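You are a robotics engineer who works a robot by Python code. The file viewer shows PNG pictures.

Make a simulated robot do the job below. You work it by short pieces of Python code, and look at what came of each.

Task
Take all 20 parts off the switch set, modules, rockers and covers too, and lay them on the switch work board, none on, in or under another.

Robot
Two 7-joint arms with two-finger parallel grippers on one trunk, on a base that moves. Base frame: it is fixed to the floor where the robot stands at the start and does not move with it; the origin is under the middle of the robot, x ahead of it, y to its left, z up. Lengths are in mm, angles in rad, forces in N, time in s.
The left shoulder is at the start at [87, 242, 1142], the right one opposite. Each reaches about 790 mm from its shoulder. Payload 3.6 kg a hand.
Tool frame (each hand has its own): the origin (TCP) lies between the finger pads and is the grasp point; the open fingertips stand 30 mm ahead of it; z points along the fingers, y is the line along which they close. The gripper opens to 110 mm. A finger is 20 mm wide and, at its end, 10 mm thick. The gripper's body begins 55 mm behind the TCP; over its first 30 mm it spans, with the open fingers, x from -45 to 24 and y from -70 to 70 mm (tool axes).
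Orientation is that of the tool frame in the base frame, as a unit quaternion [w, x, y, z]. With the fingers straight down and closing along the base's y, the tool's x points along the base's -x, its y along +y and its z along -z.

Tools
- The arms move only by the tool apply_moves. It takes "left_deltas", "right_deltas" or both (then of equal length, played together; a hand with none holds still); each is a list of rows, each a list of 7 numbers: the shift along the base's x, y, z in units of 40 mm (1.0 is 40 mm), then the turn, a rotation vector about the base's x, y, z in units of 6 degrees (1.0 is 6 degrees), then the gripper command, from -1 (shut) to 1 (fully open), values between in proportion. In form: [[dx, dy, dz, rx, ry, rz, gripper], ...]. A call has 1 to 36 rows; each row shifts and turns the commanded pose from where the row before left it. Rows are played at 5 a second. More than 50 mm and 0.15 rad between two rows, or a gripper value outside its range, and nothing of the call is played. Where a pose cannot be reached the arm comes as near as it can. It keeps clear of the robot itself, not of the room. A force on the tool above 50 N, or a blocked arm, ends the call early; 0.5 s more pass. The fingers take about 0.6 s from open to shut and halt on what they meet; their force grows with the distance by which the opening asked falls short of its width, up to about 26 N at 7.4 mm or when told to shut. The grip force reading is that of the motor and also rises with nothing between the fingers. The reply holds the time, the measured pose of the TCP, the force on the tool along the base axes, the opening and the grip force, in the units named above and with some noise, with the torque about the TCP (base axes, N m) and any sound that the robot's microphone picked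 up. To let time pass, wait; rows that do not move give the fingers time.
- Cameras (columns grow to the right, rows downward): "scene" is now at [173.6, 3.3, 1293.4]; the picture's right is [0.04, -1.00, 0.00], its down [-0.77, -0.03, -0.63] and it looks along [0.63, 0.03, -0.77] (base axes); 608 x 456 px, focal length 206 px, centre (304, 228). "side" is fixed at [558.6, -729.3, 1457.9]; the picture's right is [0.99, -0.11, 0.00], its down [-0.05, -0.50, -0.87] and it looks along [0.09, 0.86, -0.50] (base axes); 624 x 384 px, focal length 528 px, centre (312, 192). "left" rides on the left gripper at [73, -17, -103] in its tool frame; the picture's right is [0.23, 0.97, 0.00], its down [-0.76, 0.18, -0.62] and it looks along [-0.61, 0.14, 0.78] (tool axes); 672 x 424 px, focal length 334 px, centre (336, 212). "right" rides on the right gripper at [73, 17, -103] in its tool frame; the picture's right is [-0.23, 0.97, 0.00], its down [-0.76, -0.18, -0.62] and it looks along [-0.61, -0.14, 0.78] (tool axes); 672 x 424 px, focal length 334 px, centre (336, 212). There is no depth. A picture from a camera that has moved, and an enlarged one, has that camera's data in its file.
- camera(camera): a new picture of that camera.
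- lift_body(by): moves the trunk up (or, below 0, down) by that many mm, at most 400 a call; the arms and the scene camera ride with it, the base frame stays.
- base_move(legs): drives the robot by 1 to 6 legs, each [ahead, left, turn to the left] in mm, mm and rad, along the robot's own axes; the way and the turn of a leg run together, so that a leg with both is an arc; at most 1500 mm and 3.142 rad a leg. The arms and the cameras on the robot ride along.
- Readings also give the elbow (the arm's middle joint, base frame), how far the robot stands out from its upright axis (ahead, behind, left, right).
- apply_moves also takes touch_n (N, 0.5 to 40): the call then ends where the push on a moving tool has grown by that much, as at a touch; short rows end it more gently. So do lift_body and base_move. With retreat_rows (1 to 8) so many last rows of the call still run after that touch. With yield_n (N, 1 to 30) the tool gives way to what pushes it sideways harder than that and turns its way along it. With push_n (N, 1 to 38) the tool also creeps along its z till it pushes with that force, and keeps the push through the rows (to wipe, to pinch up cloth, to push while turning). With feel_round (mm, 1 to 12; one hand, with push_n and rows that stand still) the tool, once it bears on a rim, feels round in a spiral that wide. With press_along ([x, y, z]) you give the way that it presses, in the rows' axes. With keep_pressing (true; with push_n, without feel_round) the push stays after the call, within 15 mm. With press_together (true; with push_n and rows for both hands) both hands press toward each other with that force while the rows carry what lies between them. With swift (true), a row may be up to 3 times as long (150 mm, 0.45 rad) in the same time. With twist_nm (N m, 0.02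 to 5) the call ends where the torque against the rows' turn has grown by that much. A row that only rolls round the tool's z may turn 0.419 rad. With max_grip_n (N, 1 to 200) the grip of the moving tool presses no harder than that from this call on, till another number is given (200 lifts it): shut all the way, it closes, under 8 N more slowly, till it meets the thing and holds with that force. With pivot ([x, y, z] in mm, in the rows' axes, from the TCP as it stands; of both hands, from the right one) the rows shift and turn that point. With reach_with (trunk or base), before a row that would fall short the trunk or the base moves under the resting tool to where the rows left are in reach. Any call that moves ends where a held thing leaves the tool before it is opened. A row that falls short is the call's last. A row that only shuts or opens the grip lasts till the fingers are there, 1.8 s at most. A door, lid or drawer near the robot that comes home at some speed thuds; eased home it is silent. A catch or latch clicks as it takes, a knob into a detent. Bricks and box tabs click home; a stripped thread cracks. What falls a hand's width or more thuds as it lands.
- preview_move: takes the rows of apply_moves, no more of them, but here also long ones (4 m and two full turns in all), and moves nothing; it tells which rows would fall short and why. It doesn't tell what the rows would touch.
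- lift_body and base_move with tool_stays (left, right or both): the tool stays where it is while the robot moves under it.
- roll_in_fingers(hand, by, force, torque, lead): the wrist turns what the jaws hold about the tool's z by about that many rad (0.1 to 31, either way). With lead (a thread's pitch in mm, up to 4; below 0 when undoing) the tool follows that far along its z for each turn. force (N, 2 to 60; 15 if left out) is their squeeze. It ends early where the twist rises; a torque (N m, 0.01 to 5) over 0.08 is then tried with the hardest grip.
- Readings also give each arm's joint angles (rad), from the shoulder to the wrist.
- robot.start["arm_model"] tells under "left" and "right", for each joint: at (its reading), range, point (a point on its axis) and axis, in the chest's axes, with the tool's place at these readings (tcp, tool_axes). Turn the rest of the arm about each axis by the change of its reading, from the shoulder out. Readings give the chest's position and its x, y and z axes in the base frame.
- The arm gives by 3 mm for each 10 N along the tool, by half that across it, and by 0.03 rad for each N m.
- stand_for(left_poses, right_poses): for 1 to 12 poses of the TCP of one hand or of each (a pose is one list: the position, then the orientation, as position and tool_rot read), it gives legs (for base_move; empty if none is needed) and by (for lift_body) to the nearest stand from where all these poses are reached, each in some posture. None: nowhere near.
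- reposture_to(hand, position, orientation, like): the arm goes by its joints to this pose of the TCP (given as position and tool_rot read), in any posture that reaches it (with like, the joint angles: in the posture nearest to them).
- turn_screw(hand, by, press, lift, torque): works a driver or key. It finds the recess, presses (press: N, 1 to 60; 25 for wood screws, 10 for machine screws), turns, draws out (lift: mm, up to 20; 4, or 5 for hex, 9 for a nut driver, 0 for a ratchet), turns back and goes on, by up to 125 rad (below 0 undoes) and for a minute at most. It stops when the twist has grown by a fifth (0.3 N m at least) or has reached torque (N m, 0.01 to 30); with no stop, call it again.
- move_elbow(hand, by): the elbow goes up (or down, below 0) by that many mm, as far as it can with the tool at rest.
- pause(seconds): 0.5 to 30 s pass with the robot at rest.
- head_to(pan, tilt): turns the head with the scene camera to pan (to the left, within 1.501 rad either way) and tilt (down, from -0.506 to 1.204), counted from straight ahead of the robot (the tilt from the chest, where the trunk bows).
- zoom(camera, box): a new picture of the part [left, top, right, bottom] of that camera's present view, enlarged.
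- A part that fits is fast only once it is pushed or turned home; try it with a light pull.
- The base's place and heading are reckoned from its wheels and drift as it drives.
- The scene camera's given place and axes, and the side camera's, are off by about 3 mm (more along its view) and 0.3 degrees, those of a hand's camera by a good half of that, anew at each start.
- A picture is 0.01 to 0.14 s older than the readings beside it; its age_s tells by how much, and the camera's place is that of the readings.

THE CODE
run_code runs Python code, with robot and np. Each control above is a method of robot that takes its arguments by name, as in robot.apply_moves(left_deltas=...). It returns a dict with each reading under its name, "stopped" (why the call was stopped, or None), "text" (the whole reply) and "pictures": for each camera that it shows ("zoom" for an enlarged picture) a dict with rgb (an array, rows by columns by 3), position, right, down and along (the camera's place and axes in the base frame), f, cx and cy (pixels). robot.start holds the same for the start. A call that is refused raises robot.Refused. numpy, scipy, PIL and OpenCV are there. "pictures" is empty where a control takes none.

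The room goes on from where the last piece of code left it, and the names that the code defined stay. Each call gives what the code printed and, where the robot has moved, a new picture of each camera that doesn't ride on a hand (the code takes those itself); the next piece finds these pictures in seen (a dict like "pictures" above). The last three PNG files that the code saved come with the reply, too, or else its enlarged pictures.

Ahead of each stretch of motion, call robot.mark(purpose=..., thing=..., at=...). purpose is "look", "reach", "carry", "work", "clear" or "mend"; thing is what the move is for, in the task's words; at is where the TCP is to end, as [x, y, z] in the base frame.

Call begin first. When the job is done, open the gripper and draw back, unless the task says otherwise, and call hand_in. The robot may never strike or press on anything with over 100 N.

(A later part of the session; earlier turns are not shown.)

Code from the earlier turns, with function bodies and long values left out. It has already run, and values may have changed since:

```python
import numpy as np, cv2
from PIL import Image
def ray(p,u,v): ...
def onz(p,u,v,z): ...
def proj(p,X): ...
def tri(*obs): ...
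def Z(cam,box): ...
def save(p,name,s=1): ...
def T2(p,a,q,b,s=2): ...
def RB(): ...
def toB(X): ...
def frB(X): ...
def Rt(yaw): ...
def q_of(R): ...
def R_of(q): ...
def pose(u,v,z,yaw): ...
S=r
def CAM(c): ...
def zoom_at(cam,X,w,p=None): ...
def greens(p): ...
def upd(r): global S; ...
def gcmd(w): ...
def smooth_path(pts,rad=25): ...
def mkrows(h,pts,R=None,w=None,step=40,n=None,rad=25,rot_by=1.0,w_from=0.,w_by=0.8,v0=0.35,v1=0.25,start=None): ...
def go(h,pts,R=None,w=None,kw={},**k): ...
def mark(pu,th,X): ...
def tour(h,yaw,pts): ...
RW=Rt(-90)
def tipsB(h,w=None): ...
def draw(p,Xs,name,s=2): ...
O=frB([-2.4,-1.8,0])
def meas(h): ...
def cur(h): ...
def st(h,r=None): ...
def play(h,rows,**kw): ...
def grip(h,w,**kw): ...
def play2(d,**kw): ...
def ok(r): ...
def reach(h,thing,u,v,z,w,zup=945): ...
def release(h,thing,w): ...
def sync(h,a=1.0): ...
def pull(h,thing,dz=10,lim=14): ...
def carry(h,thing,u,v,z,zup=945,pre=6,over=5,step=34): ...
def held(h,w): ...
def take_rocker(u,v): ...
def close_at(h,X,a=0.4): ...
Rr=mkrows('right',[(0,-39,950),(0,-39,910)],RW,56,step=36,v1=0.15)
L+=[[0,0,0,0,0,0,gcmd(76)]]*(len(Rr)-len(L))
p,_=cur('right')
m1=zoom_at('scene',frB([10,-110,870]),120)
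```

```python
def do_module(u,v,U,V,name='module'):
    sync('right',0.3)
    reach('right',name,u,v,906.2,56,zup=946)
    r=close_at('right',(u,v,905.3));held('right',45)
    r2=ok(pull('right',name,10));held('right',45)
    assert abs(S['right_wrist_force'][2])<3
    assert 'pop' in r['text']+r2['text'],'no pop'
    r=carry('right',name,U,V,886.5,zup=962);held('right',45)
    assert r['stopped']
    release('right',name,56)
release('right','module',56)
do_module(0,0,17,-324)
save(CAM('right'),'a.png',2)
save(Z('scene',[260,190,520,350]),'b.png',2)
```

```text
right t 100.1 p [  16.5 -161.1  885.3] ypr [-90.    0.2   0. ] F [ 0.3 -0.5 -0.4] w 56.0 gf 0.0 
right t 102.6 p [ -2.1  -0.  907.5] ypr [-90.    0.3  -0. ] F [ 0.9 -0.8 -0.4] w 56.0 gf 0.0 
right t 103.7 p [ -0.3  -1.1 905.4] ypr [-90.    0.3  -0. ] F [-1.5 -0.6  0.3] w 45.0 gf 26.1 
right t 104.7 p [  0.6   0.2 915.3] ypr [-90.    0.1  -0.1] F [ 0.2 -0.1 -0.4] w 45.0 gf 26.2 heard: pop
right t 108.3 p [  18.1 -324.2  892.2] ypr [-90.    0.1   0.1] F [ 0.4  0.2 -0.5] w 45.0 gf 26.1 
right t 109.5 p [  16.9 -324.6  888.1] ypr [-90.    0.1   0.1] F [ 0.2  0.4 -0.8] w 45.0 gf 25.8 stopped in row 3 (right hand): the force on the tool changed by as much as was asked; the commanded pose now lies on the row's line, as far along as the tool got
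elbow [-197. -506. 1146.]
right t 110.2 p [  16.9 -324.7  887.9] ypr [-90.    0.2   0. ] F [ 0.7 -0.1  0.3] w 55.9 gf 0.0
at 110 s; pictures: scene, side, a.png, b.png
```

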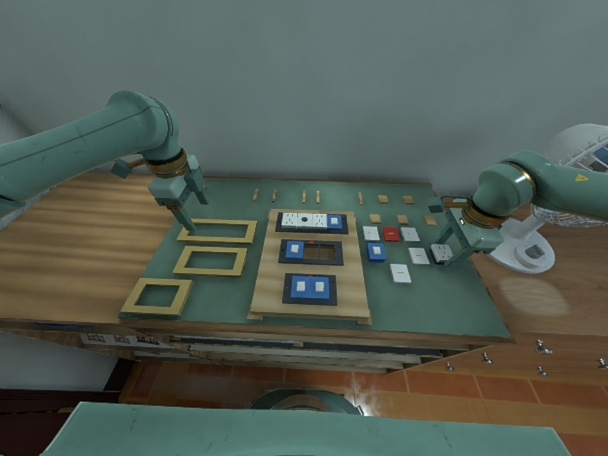

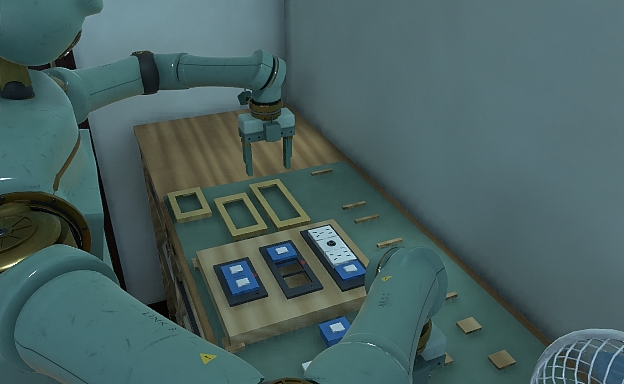

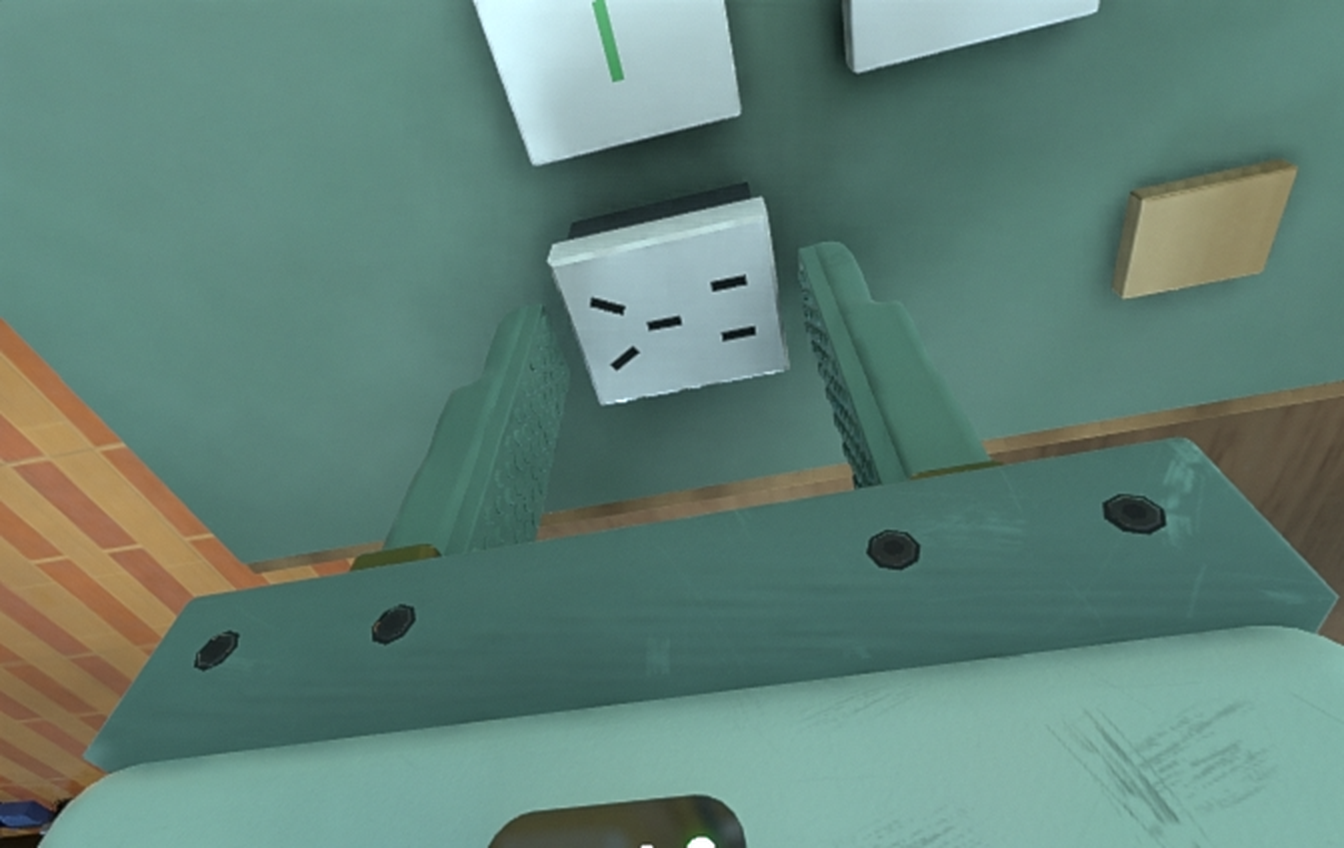

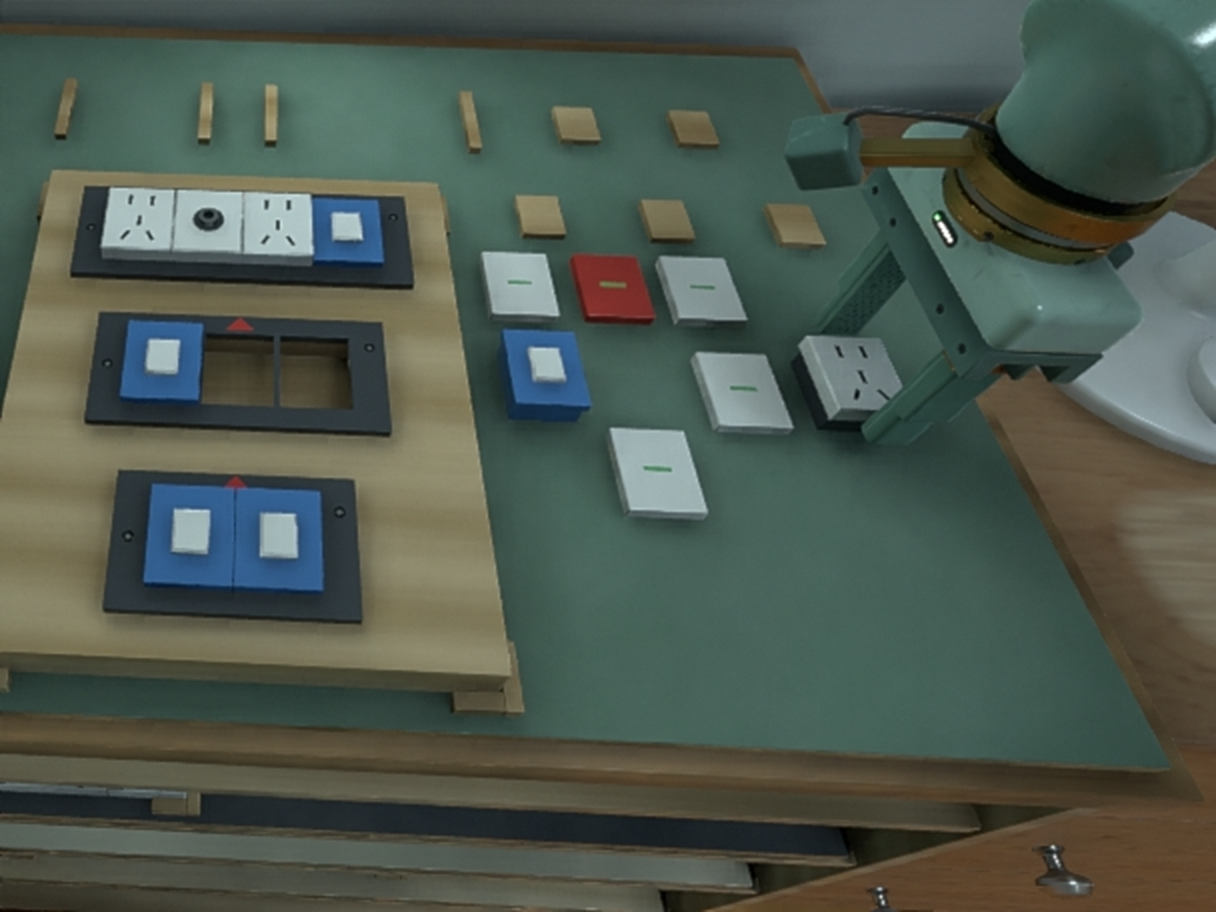

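```python
def topview(name='a.png',z=848,ur=(-180,280),vr=(-420,420),s=1.6,cam='scene',boxes=([100,165,330,338],[290,175,520,348])):
    us=np.arange(ur[1],ur[0],-1/s);vs=np.arange(vr[1],vr[0],-1/s)
    U,V=np.meshgrid(us,vs,indexing='ij');X=np.stack([U,V,np.full_like(U,z)],-1).reshape(-1,3)@RB().T+O
    out=np.zeros(U.shape+(3,),np.uint8)
    for b in boxes:
        p=Z(cam,b);c=proj(p,X).reshape(U.shape+(2,)).astype(np.float32)-0.5
        im=cv2.remap(np.asarray(p['rgb']).astype(np.uint8),c[...,0],c[...,1],cv2.INTER_CUBIC)
        H,W=p['rgb'].shape[:2];m=(c[...,0]>1)&(c[...,0]<W-2)&(c[...,1]>1)&(c[...,1]<H-2);out[m]=im[m]
    for u in range(-150,ur[1],50):
        for v in range(-400,401,50):
            cv2.circle(out,(int((vr[1]-v)*s),int((ur[1]-u)*s)),1,(255,255,0),-1)
        cv2.putText(out,str(u),(0,int((ur[1]-u)*s)),0,0.4,(255,255,255))
    for v in range(-400,401,100): cv2.putText(out,str(v),(int((vr[1]-v)*s)-12,12),0,0.4,(255,255,255))
    if name: Image.fromarray(out).save(name)
    return out
tv=topview()
p=Z('scene',[350,210,470,300])
for c,a in greens(p):
    if a<400: print(toB(onz(p,*c,847.5)),a)
save(p,'b.png',2)
```

```text
[  86.85 -160.82  847.5 ] 75
[  87.71 -215.03  847.5 ] 83
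[  88.34 -266.72  847.5 ] 77
[  19.48 -269.43  847.5 ] 104
[ -30.69 -211.48  847.5 ] 127
at 110 s; pictures: a.png, b.png
```

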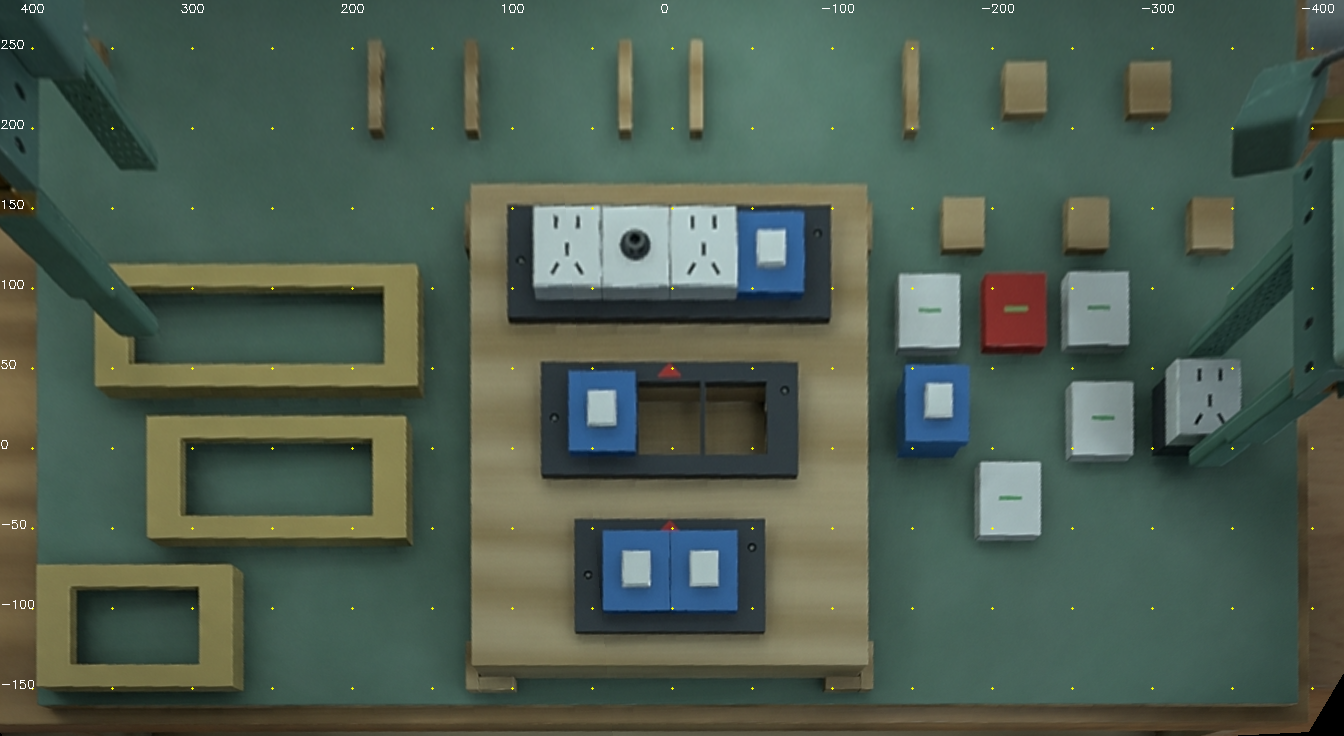

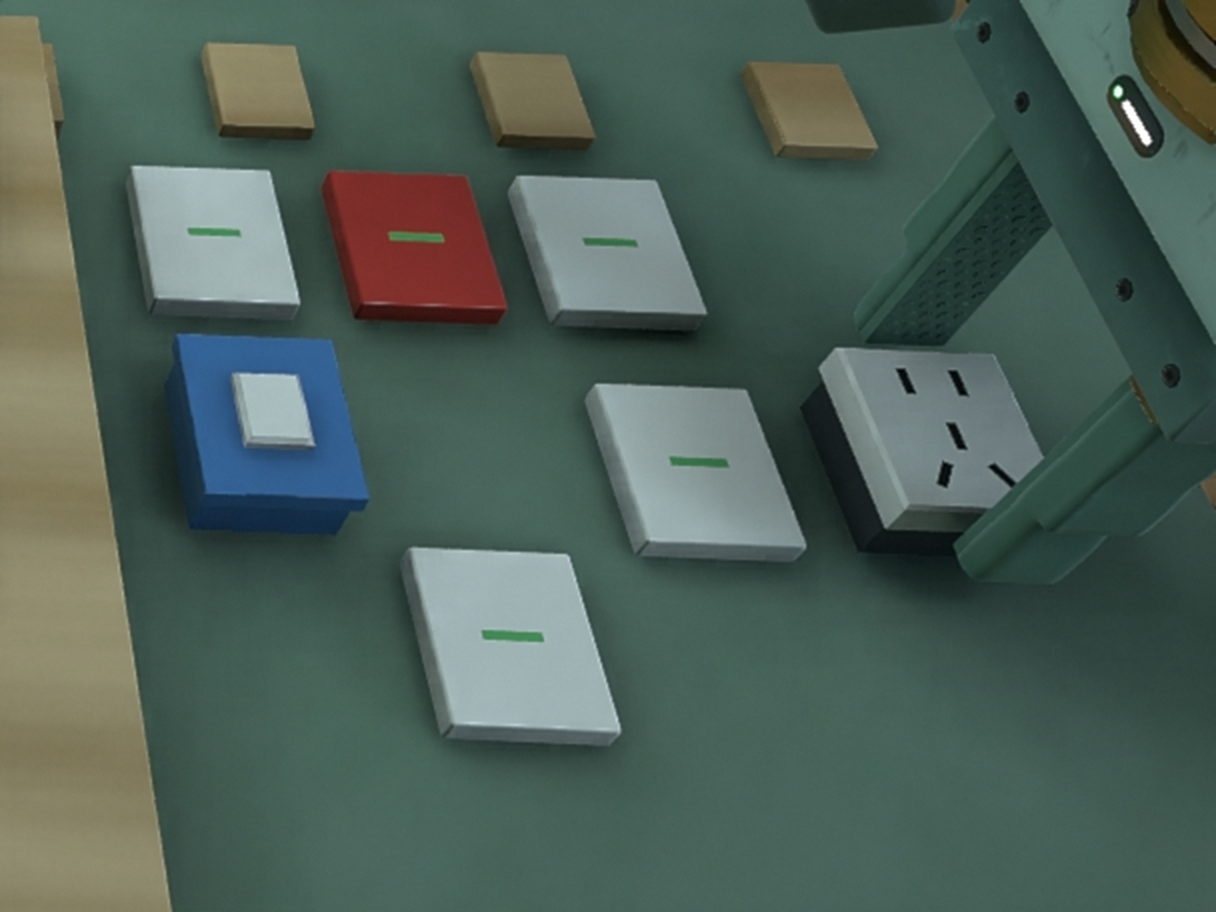

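```python
def free(U,V,du=17,dv=12):
    p=zoom_at('scene',frB([U,V,840]),110)
    g=np.array([frB([U+1.8+a,V+1.5+b,840]) for a in np.linspace(-du,du,12) for b in np.linspace(-dv,dv,int(dv))])
    c=proj(p,g).astype(int);px=cv2.blur(np.asarray(p['rgb']).astype(np.uint8),(5,5))[c[:,1],c[:,0]].astype(float)
    f=np.mean((px[:,1]>1.17*px[:,0])&(px[:,1]>1.02*px[:,2]));print('free',U,V,round(f,2));return f>0.95
def do_module(u,v,U,V,name='module'):
    sync('right',0.3)
    reach('right',name,u,v,906.2,56,zup=946)
    r=close_at('right',(u,v,905.3));held('right',45)
    r2=ok(pull('right',name,10));held('right',45)
    assert abs(S['right_wrist_force'][2])<3
    assert 'pop' in r['text']+r2['text'],'no pop'
    assert free(U,V)
    r=carry('right',name,U,V,887,zup=962);held('right',45)
    assert r['stopped']
    release('right',name,56)
do_module(0,39,26,-216)
tv=topview()
save(CAM('right'),'b.png',2)
```

```text
right t 113.8 p [  2.7  37.9 906.9] ypr [-90.2   0.1  -0.1] F [-0.6 -0.  -0.1] w 55.9 gf 0.0 
right t 114.8 p [  1.   38.4 905.7] ypr [-90.2   0.   -0. ] F [ 1.5 -0.9  1.6] w 45.1 gf 26.1 
right t 115.8 p [ -0.5  38.5 914.7] ypr [-90.2  -0.2  -0. ] F [ 1.8 -0.  -0.9] w 45.1 gf 25.7 heard: pop
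free 26 -216 1.0
right t 119.1 p [  25.4 -217.6  893. ] ypr [-90.2   0.1  -0.1] F [0.2 0.4 0.2] w 45.1 gf 26.3 
right t 120.3 p [  25.3 -217.5  888. ] ypr [-90.2  -0.1  -0.1] F [-0.2 -0.8 -0.5] w 45.1 gf 26.1 stopped in row 4 (right hand): the force on the tool changed by as much as was asked; the commanded pose now lies on the row's line, as far along as the tool got
elbow [-128. -456. 1149.]
right t 121.0 p [  25.2 -217.3  887.7] ypr [-90.2   0.1  -0.1] F [0.5 0.  0.9] w 55.8 gf 0.0
at 121 s; pictures: scene, side, a.png, b.png
```

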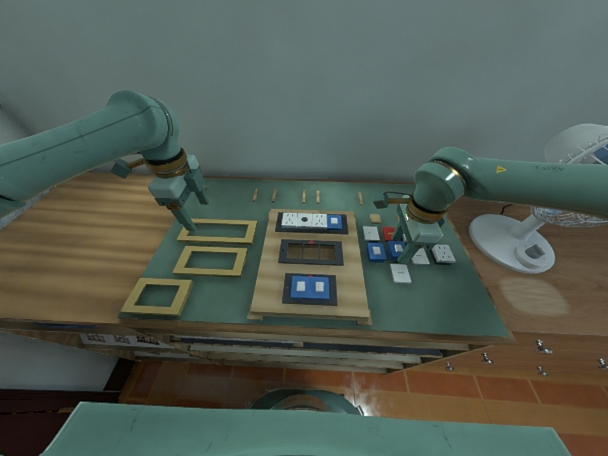

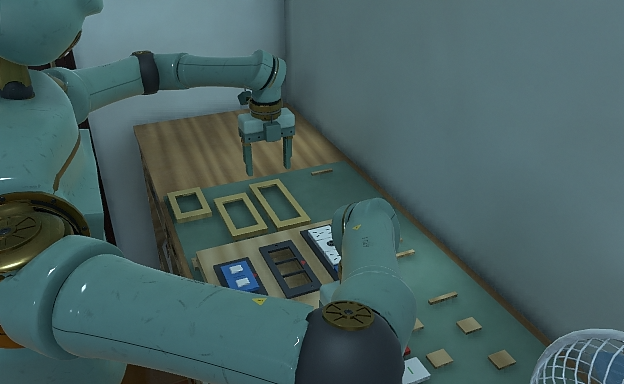

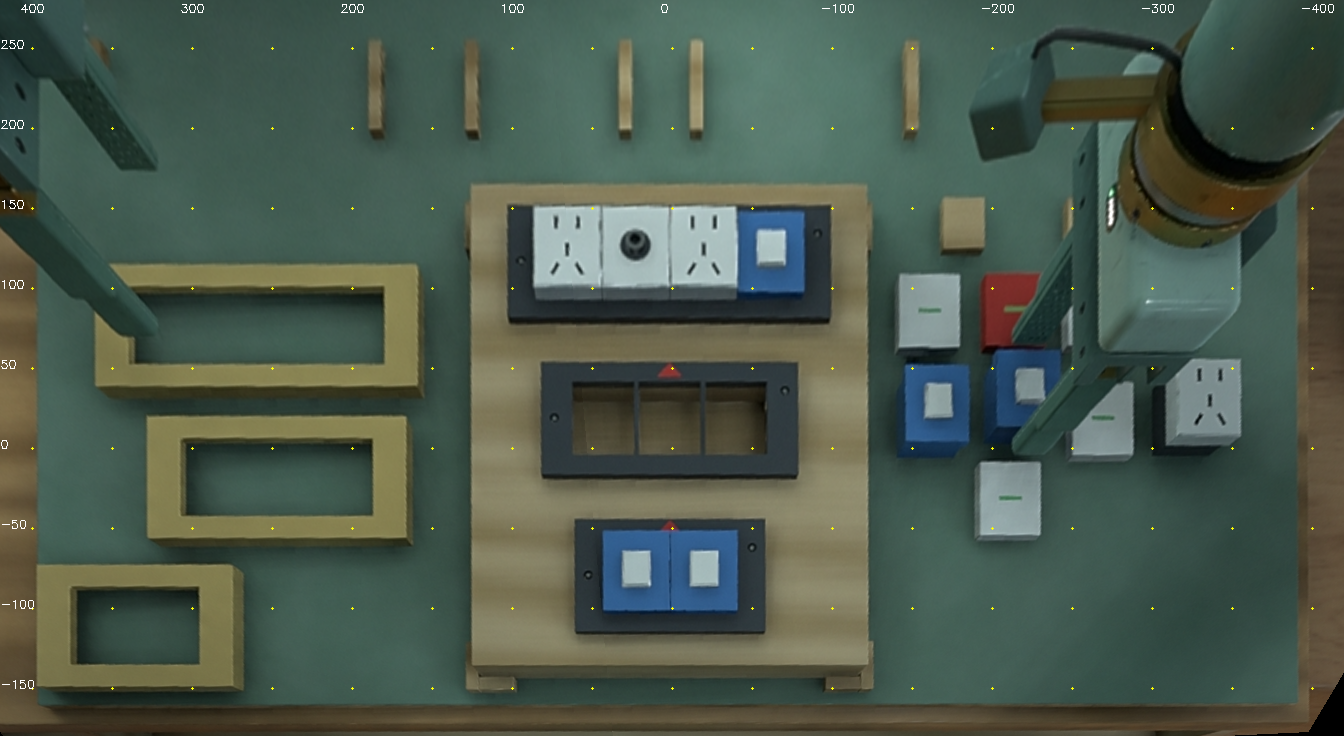

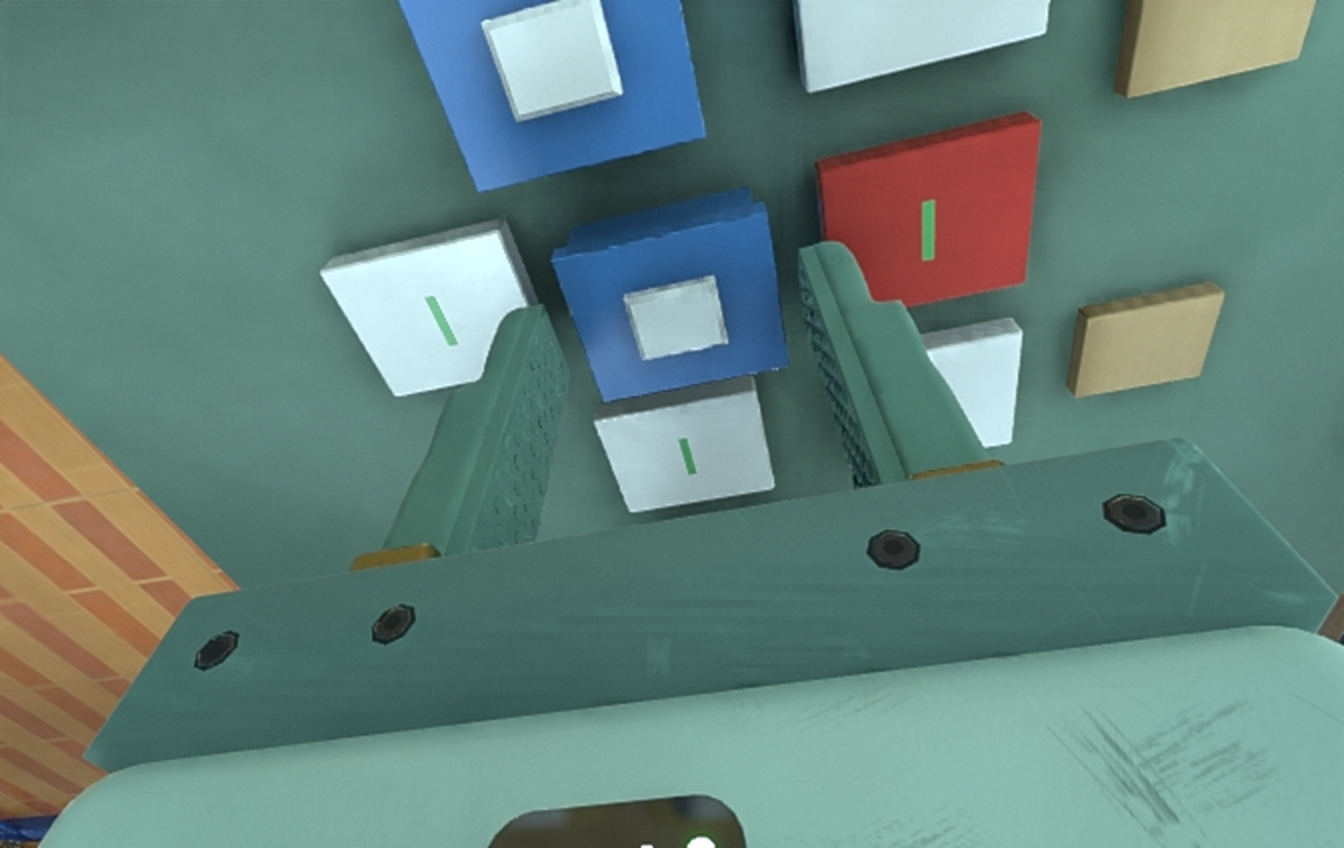

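```python
do_module(92,-58.5,-50,-368)
do_module(92,-19.5,-50,-316)
tv=topview()
save(CAM('right'),'b.png',2)
```

```text
right t 123.2 p [ 92.1 -58.1 906.1] ypr [-90.2   0.1  -0.1] F [-0.1 -0.3 -0.3] w 55.8 gf 0.0 
right t 124.3 p [ 92.  -58.2 906.2] ypr [-90.2   0.1  -0.1] F [-0.5 -0.6  1.5] w 44.7 gf 25.9 
right t 125.4 p [ 92.7 -59.1 916.3] ypr [-90.2  -0.1  -0.1] F [ 0.5 -0.4  0.2] w 44.7 gf 25.8 heard: pop
free -50 -368 1.0
right t 129.0 p [ -48.7 -368.5  892.2] ypr [-90.2  -0.1  -0.1] F [ 1.  -0.2 -0.3] w 44.7 gf 25.9 
right t 130.2 p [ -49.5 -368.2  888.4] ypr [-90.2  -0.1  -0.1] F [-0.7 -0.4  0.9] w 44.7 gf 26.1 stopped in row 3 (right hand): the force on the tool changed by as much as was asked; the commanded pose now lies on the row's line, as far along as the tool got
elbow [-274. -539. 1142.]
right t 130.8 p [ -49.6 -368.4  888.5] ypr [-90.2   0.1  -0.1] F [ 0.5 -1.1  0. ] w 56.0 gf 0.0 
right t 134.3 p [ 91.2 -19.3 906.8] ypr [-90.2   0.1  -0.1] F [-1.   1.8 -0.1] w 56.0 gf 0.1 
right t 135.4 p [ 91.  -20.5 904.9] ypr [-90.2   0.1  -0.1] F [2.1 0.1 2.1] w 44.9 gf 25.3 
right t 136.4 p [ 91.1 -21.5 915.1] ypr [-90.2   0.1  -0.1] F [ 0.4  0.2 -0.2] w 44.9 gf 26.5 heard: pop
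free -50 -316 1.0
right t 140.0 p [ -49.6 -315.4  892.1] ypr [-90.2   0.1  -0.1] F [-0.4  0.  -0.2] w 44.9 gf 26.0 
right t 141.3 p [ -50.2 -316.2  887.4] ypr [-90.2   0.1  -0.1] F [-0.5 -0.  -0.6] w 44.9 gf 26.4 stopped in row 4 (right hand): the force on the tool changed by as much as was asked; the commanded pose now lies on the row's line, as far along as the tool got
elbow [-236. -530. 1144.]
right t 141.8 p [ -50.9 -316.   887.4] ypr [-90.2   0.1  -0.1] F [-0.1 -0.1  0.2] w 55.9 gf 0.0
at 142 s; pictures: scene, side, a.png, b.png
```

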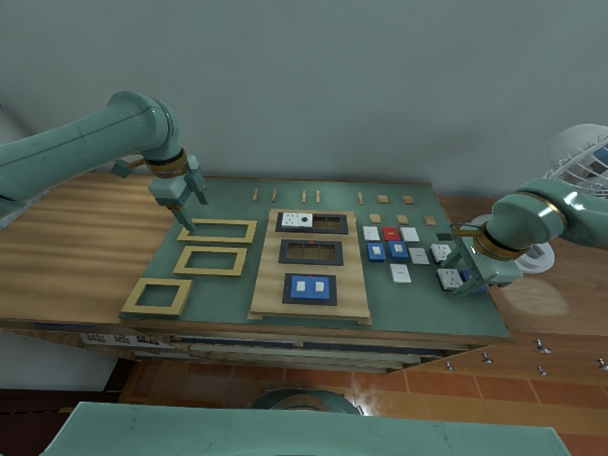

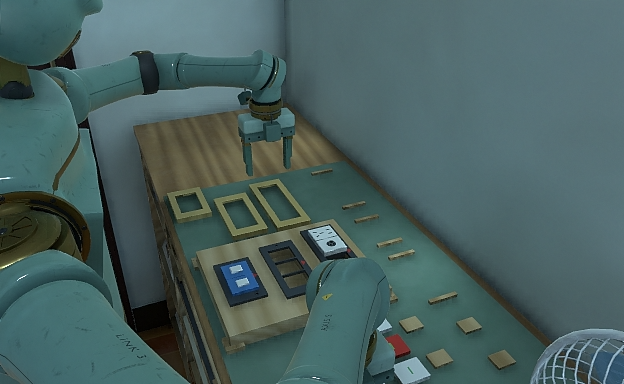

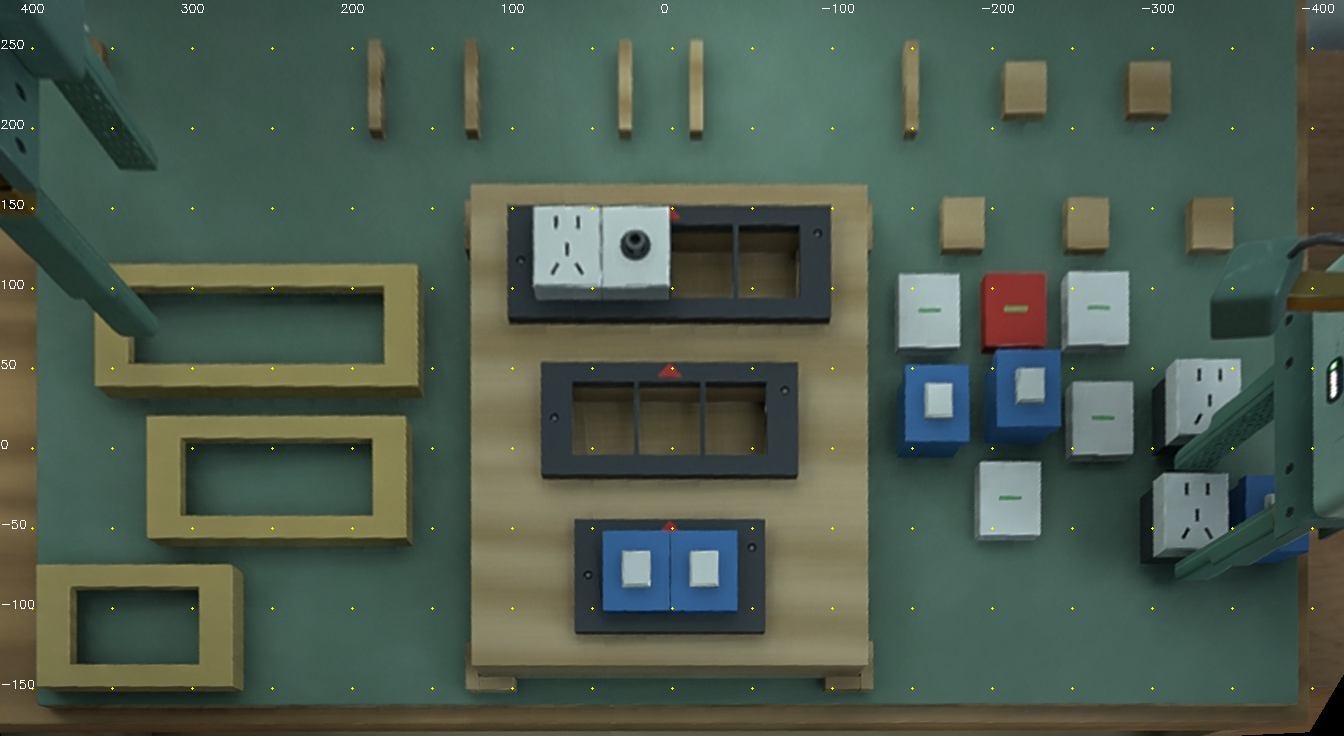

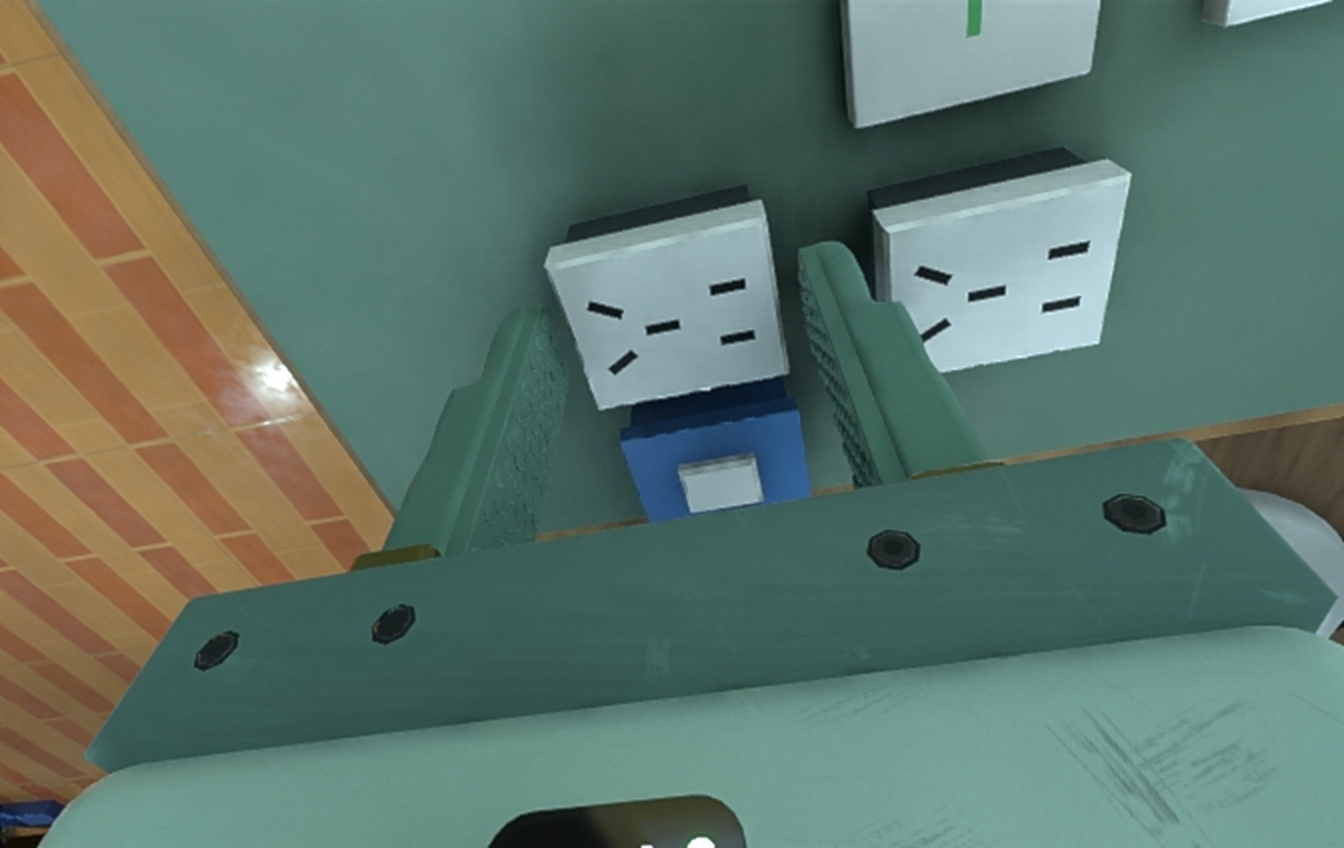

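```python
do_module(92,19.5,-44,-264.5)
do_module(92,58.5,-49,-158)
tv=topview()
save(CAM('right'),'b.png',2)
```

```text
right t 145.4 p [ 91.   18.2 905.9] ypr [-90.2  -0.1   0.1] F [ 0.6  1.4 -0.2] w 55.9 gf 0.1 
right t 146.4 p [ 91.5  19.5 906.2] ypr [-90.2  -0.1   0.1] F [1.7 0.5 0. ] w 44.8 gf 26.5 
right t 147.4 p [ 91.9  19.1 915.2] ypr [-90.2  -0.1  -0.1] F [ 0.7 -0.  -1.5] w 44.8 gf 25.9 heard: pop
free -44 -264.5 1.0
right t 150.9 p [ -43.7 -265.8  893.4] ypr [-90.3   0.1  -0.1] F [-0.1  0.3  0.1] w 44.8 gf 25.9 
right t 152.1 p [ -43.3 -264.6  887.6] ypr [-90.2   0.1  -0.1] F [0.5 0.  2. ] w 44.8 gf 26.2 stopped in row 4 (right hand): the force on the tool changed by as much as was asked; the commanded pose now lies on the row's line, as far along as the tool got
elbow [-191. -508. 1141.]
right t 152.8 p [ -43.3 -264.6  887.6] ypr [-90.1   0.1   0.1] F [-0.8 -0.1  0.2] w 55.8 gf 0.0 
right t 156.1 p [ 91.2  61.5 904.1] ypr [-90.1   0.1  -0.1] F [-0.3 -0.1 -0.1] w 55.8 gf 0.0 
right t 157.2 p [ 91.6  59.  905.6] ypr [-90.1   0.1   0.1] F [-1.8  0.6 -0.3] w 45.2 gf 26.1 
right t 158.2 p [ 92.9  59.1 914.1] ypr [-90.   -0.    0.2] F [-1.6  3.  -2.1] w 45.2 gf 26.0 heard: pop
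free -49 -158 1.0
right t 161.4 p [ -48.1 -158.9  892.5] ypr [-90.2  -0.2  -0.1] F [-0.5  0.1 -0.8] w 45.2 gf 25.9 
right t 162.7 p [ -48.7 -159.9  888.5] ypr [-90.2  -0.2  -0.1] F [-0.7 -0.6 -0.8] w 45.2 gf 26.1 stopped in row 4 (right hand): the force on the tool changed by as much as was asked; the commanded pose now lies on the row's line, as far along as the tool got
elbow [-114. -436. 1134.]
right t 163.5 p [ -48.3 -160.   888.1] ypr [-90.2  -0.2  -0.1] F [-1.  -0.1  0.7] w 55.7 gf 0.0
at 163 s; pictures: scene, side, a.png, b.png
```

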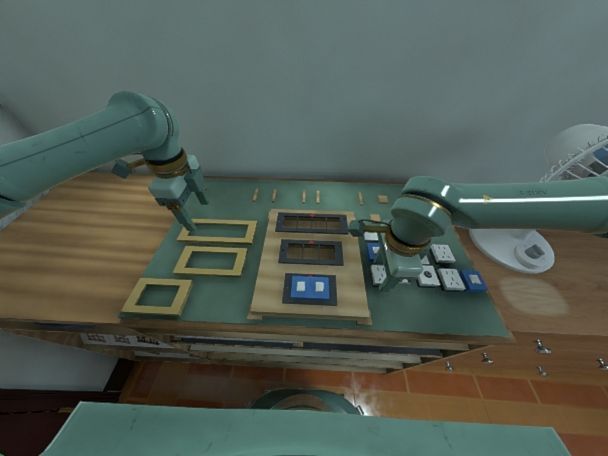

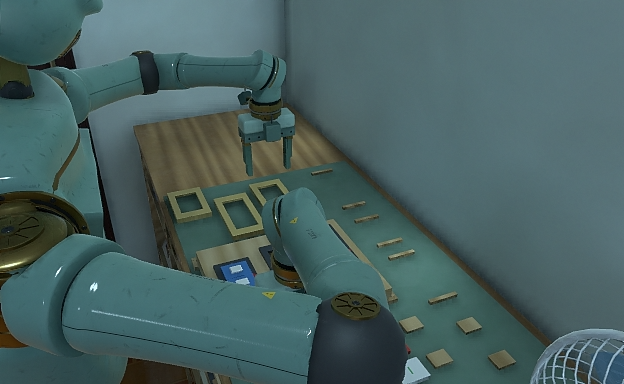

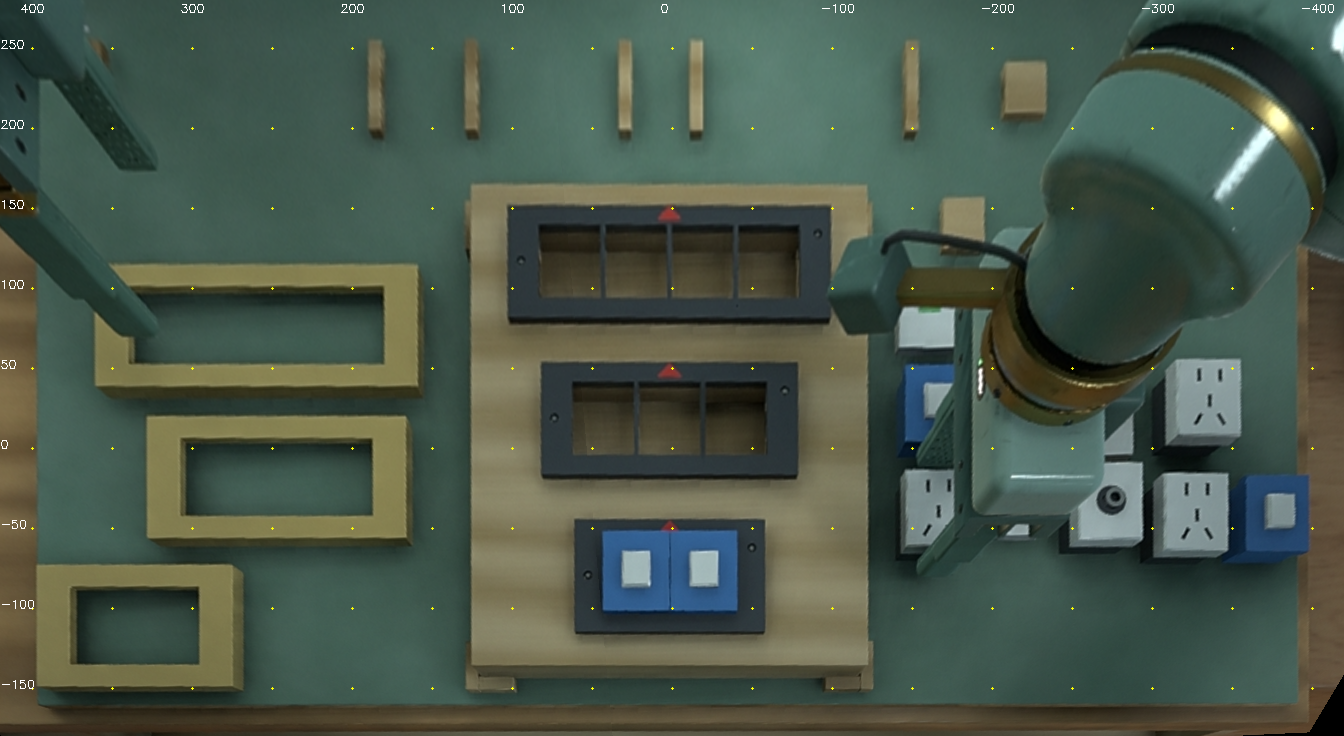

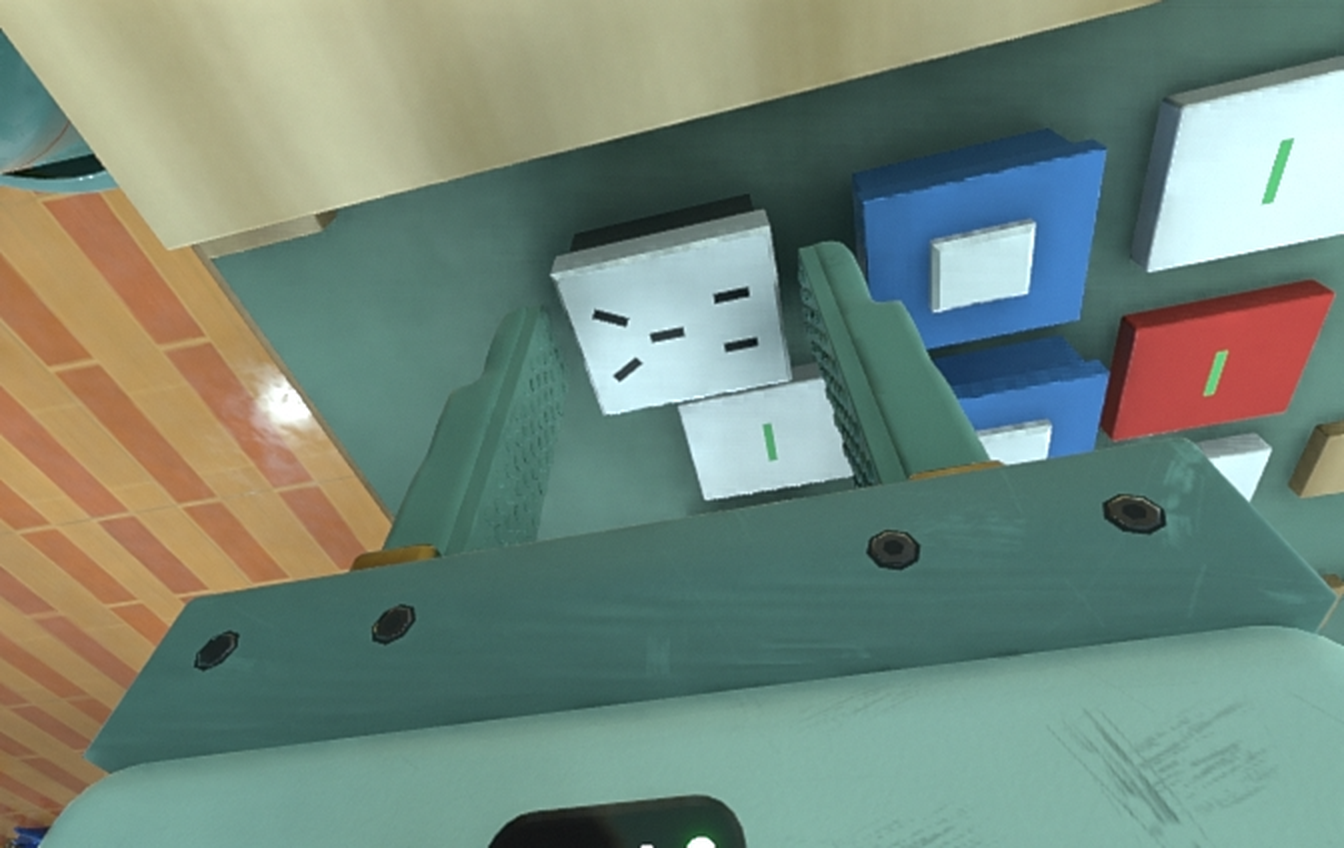

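```python
tour('right',-90,[(-49,-160,946),(-92,-19,905),(-92,-19,962),(-118,-371,960),(-118,-371,885),(-118,-371,946),(-116,-212,870)])
do_module(-92,-19.5,-118,-371)
do_module(-92,19.5,-119,-320)
tv=topview()
save(CAM('right'),'b.png',2)
save(zoom_at('side',frB([0,0,870]),170),'c.png',2)
```

```text
right -90 every row is in reach
right t 165.6 p [-90.2 -18.9 906.1] ypr [-90.2  -0.2  -0.1] F [0.  0.4 0. ] w 55.7 gf 0.0 
right t 166.7 p [-91.4 -20.4 904. ] ypr [-90.2  -0.2  -0. ] F [-1.6 -0.5  1.3] w 45.0 gf 26.3 
right t 167.7 p [-92.3 -21.3 913.9] ypr [-90.2  -0.2  -0. ] F [-0.2  0.5 -1. ] w 45.0 gf 26.3 heard: pop
free -118 -371 1.0
right t 171.3 p [-118.1 -372.9  892.7] ypr [-90.2  -0.2  -0.1] F [-0.1 -0.2 -0.4] w 45.0 gf 26.3 
right t 172.6 p [-119.4 -372.8  886.7] ypr [-90.2  -0.2  -0.1] F [0.4 0.5 0.3] w 45.0 gf 26.0 stopped in row 4 (right hand): the force on the tool changed by as much as was asked; the commanded pose now lies on the row's line, as far along as the tool got
elbow [-339. -552. 1135.]
right t 173.2 p [-119.  -372.9  886.2] ypr [-90.2  -0.2  -0. ] F [ 0.2  0.7 -0.1] w 55.8 gf 0.0 
right t 176.6 p [-90.9  18.3 905.9] ypr [-90.2  -0.1  -0.2] F [ 0.8 -0.  -0.7] w 55.8 gf 0.2 
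right t 177.6 p [-91.   18.3 905.9] ypr [-90.2  -0.1  -0.1] F [-0.9 -0.6  1.4] w 44.8 gf 26.3 
right t 178.7 p [-92.8  18.7 917. ] ypr [-90.2  -0.2  -0. ] F [ 0.6 -0.3 -1.6] w 44.8 gf 25.5 heard: pop
free -119 -320 1.0
right t 182.3 p [-117.4 -319.1  893.7] ypr [-90.2  -0.1  -0.1] F [0.4 1.1 0.4] w 44.8 gf 25.4 
right t 183.6 p [-119.4 -319.8  887.5] ypr [-90.2  -0.2  -0. ] F [ 0.5 -0.1  2.1] w 44.8 gf 25.8 stopped in row 4 (right hand): the force on the tool changed by as much as was asked; the commanded pose now lies on the row's line, as far along as the tool got
elbow [-290. -545. 1136.]
right t 184.2 p [-118.9 -319.9  887. ] ypr [-90.2  -0.1  -0.1] F [ 0.2  1.3 -1.1] w 55.8 gf 0.1
at 184 s; pictures: scene, side, a.png, b.png, c.png
```

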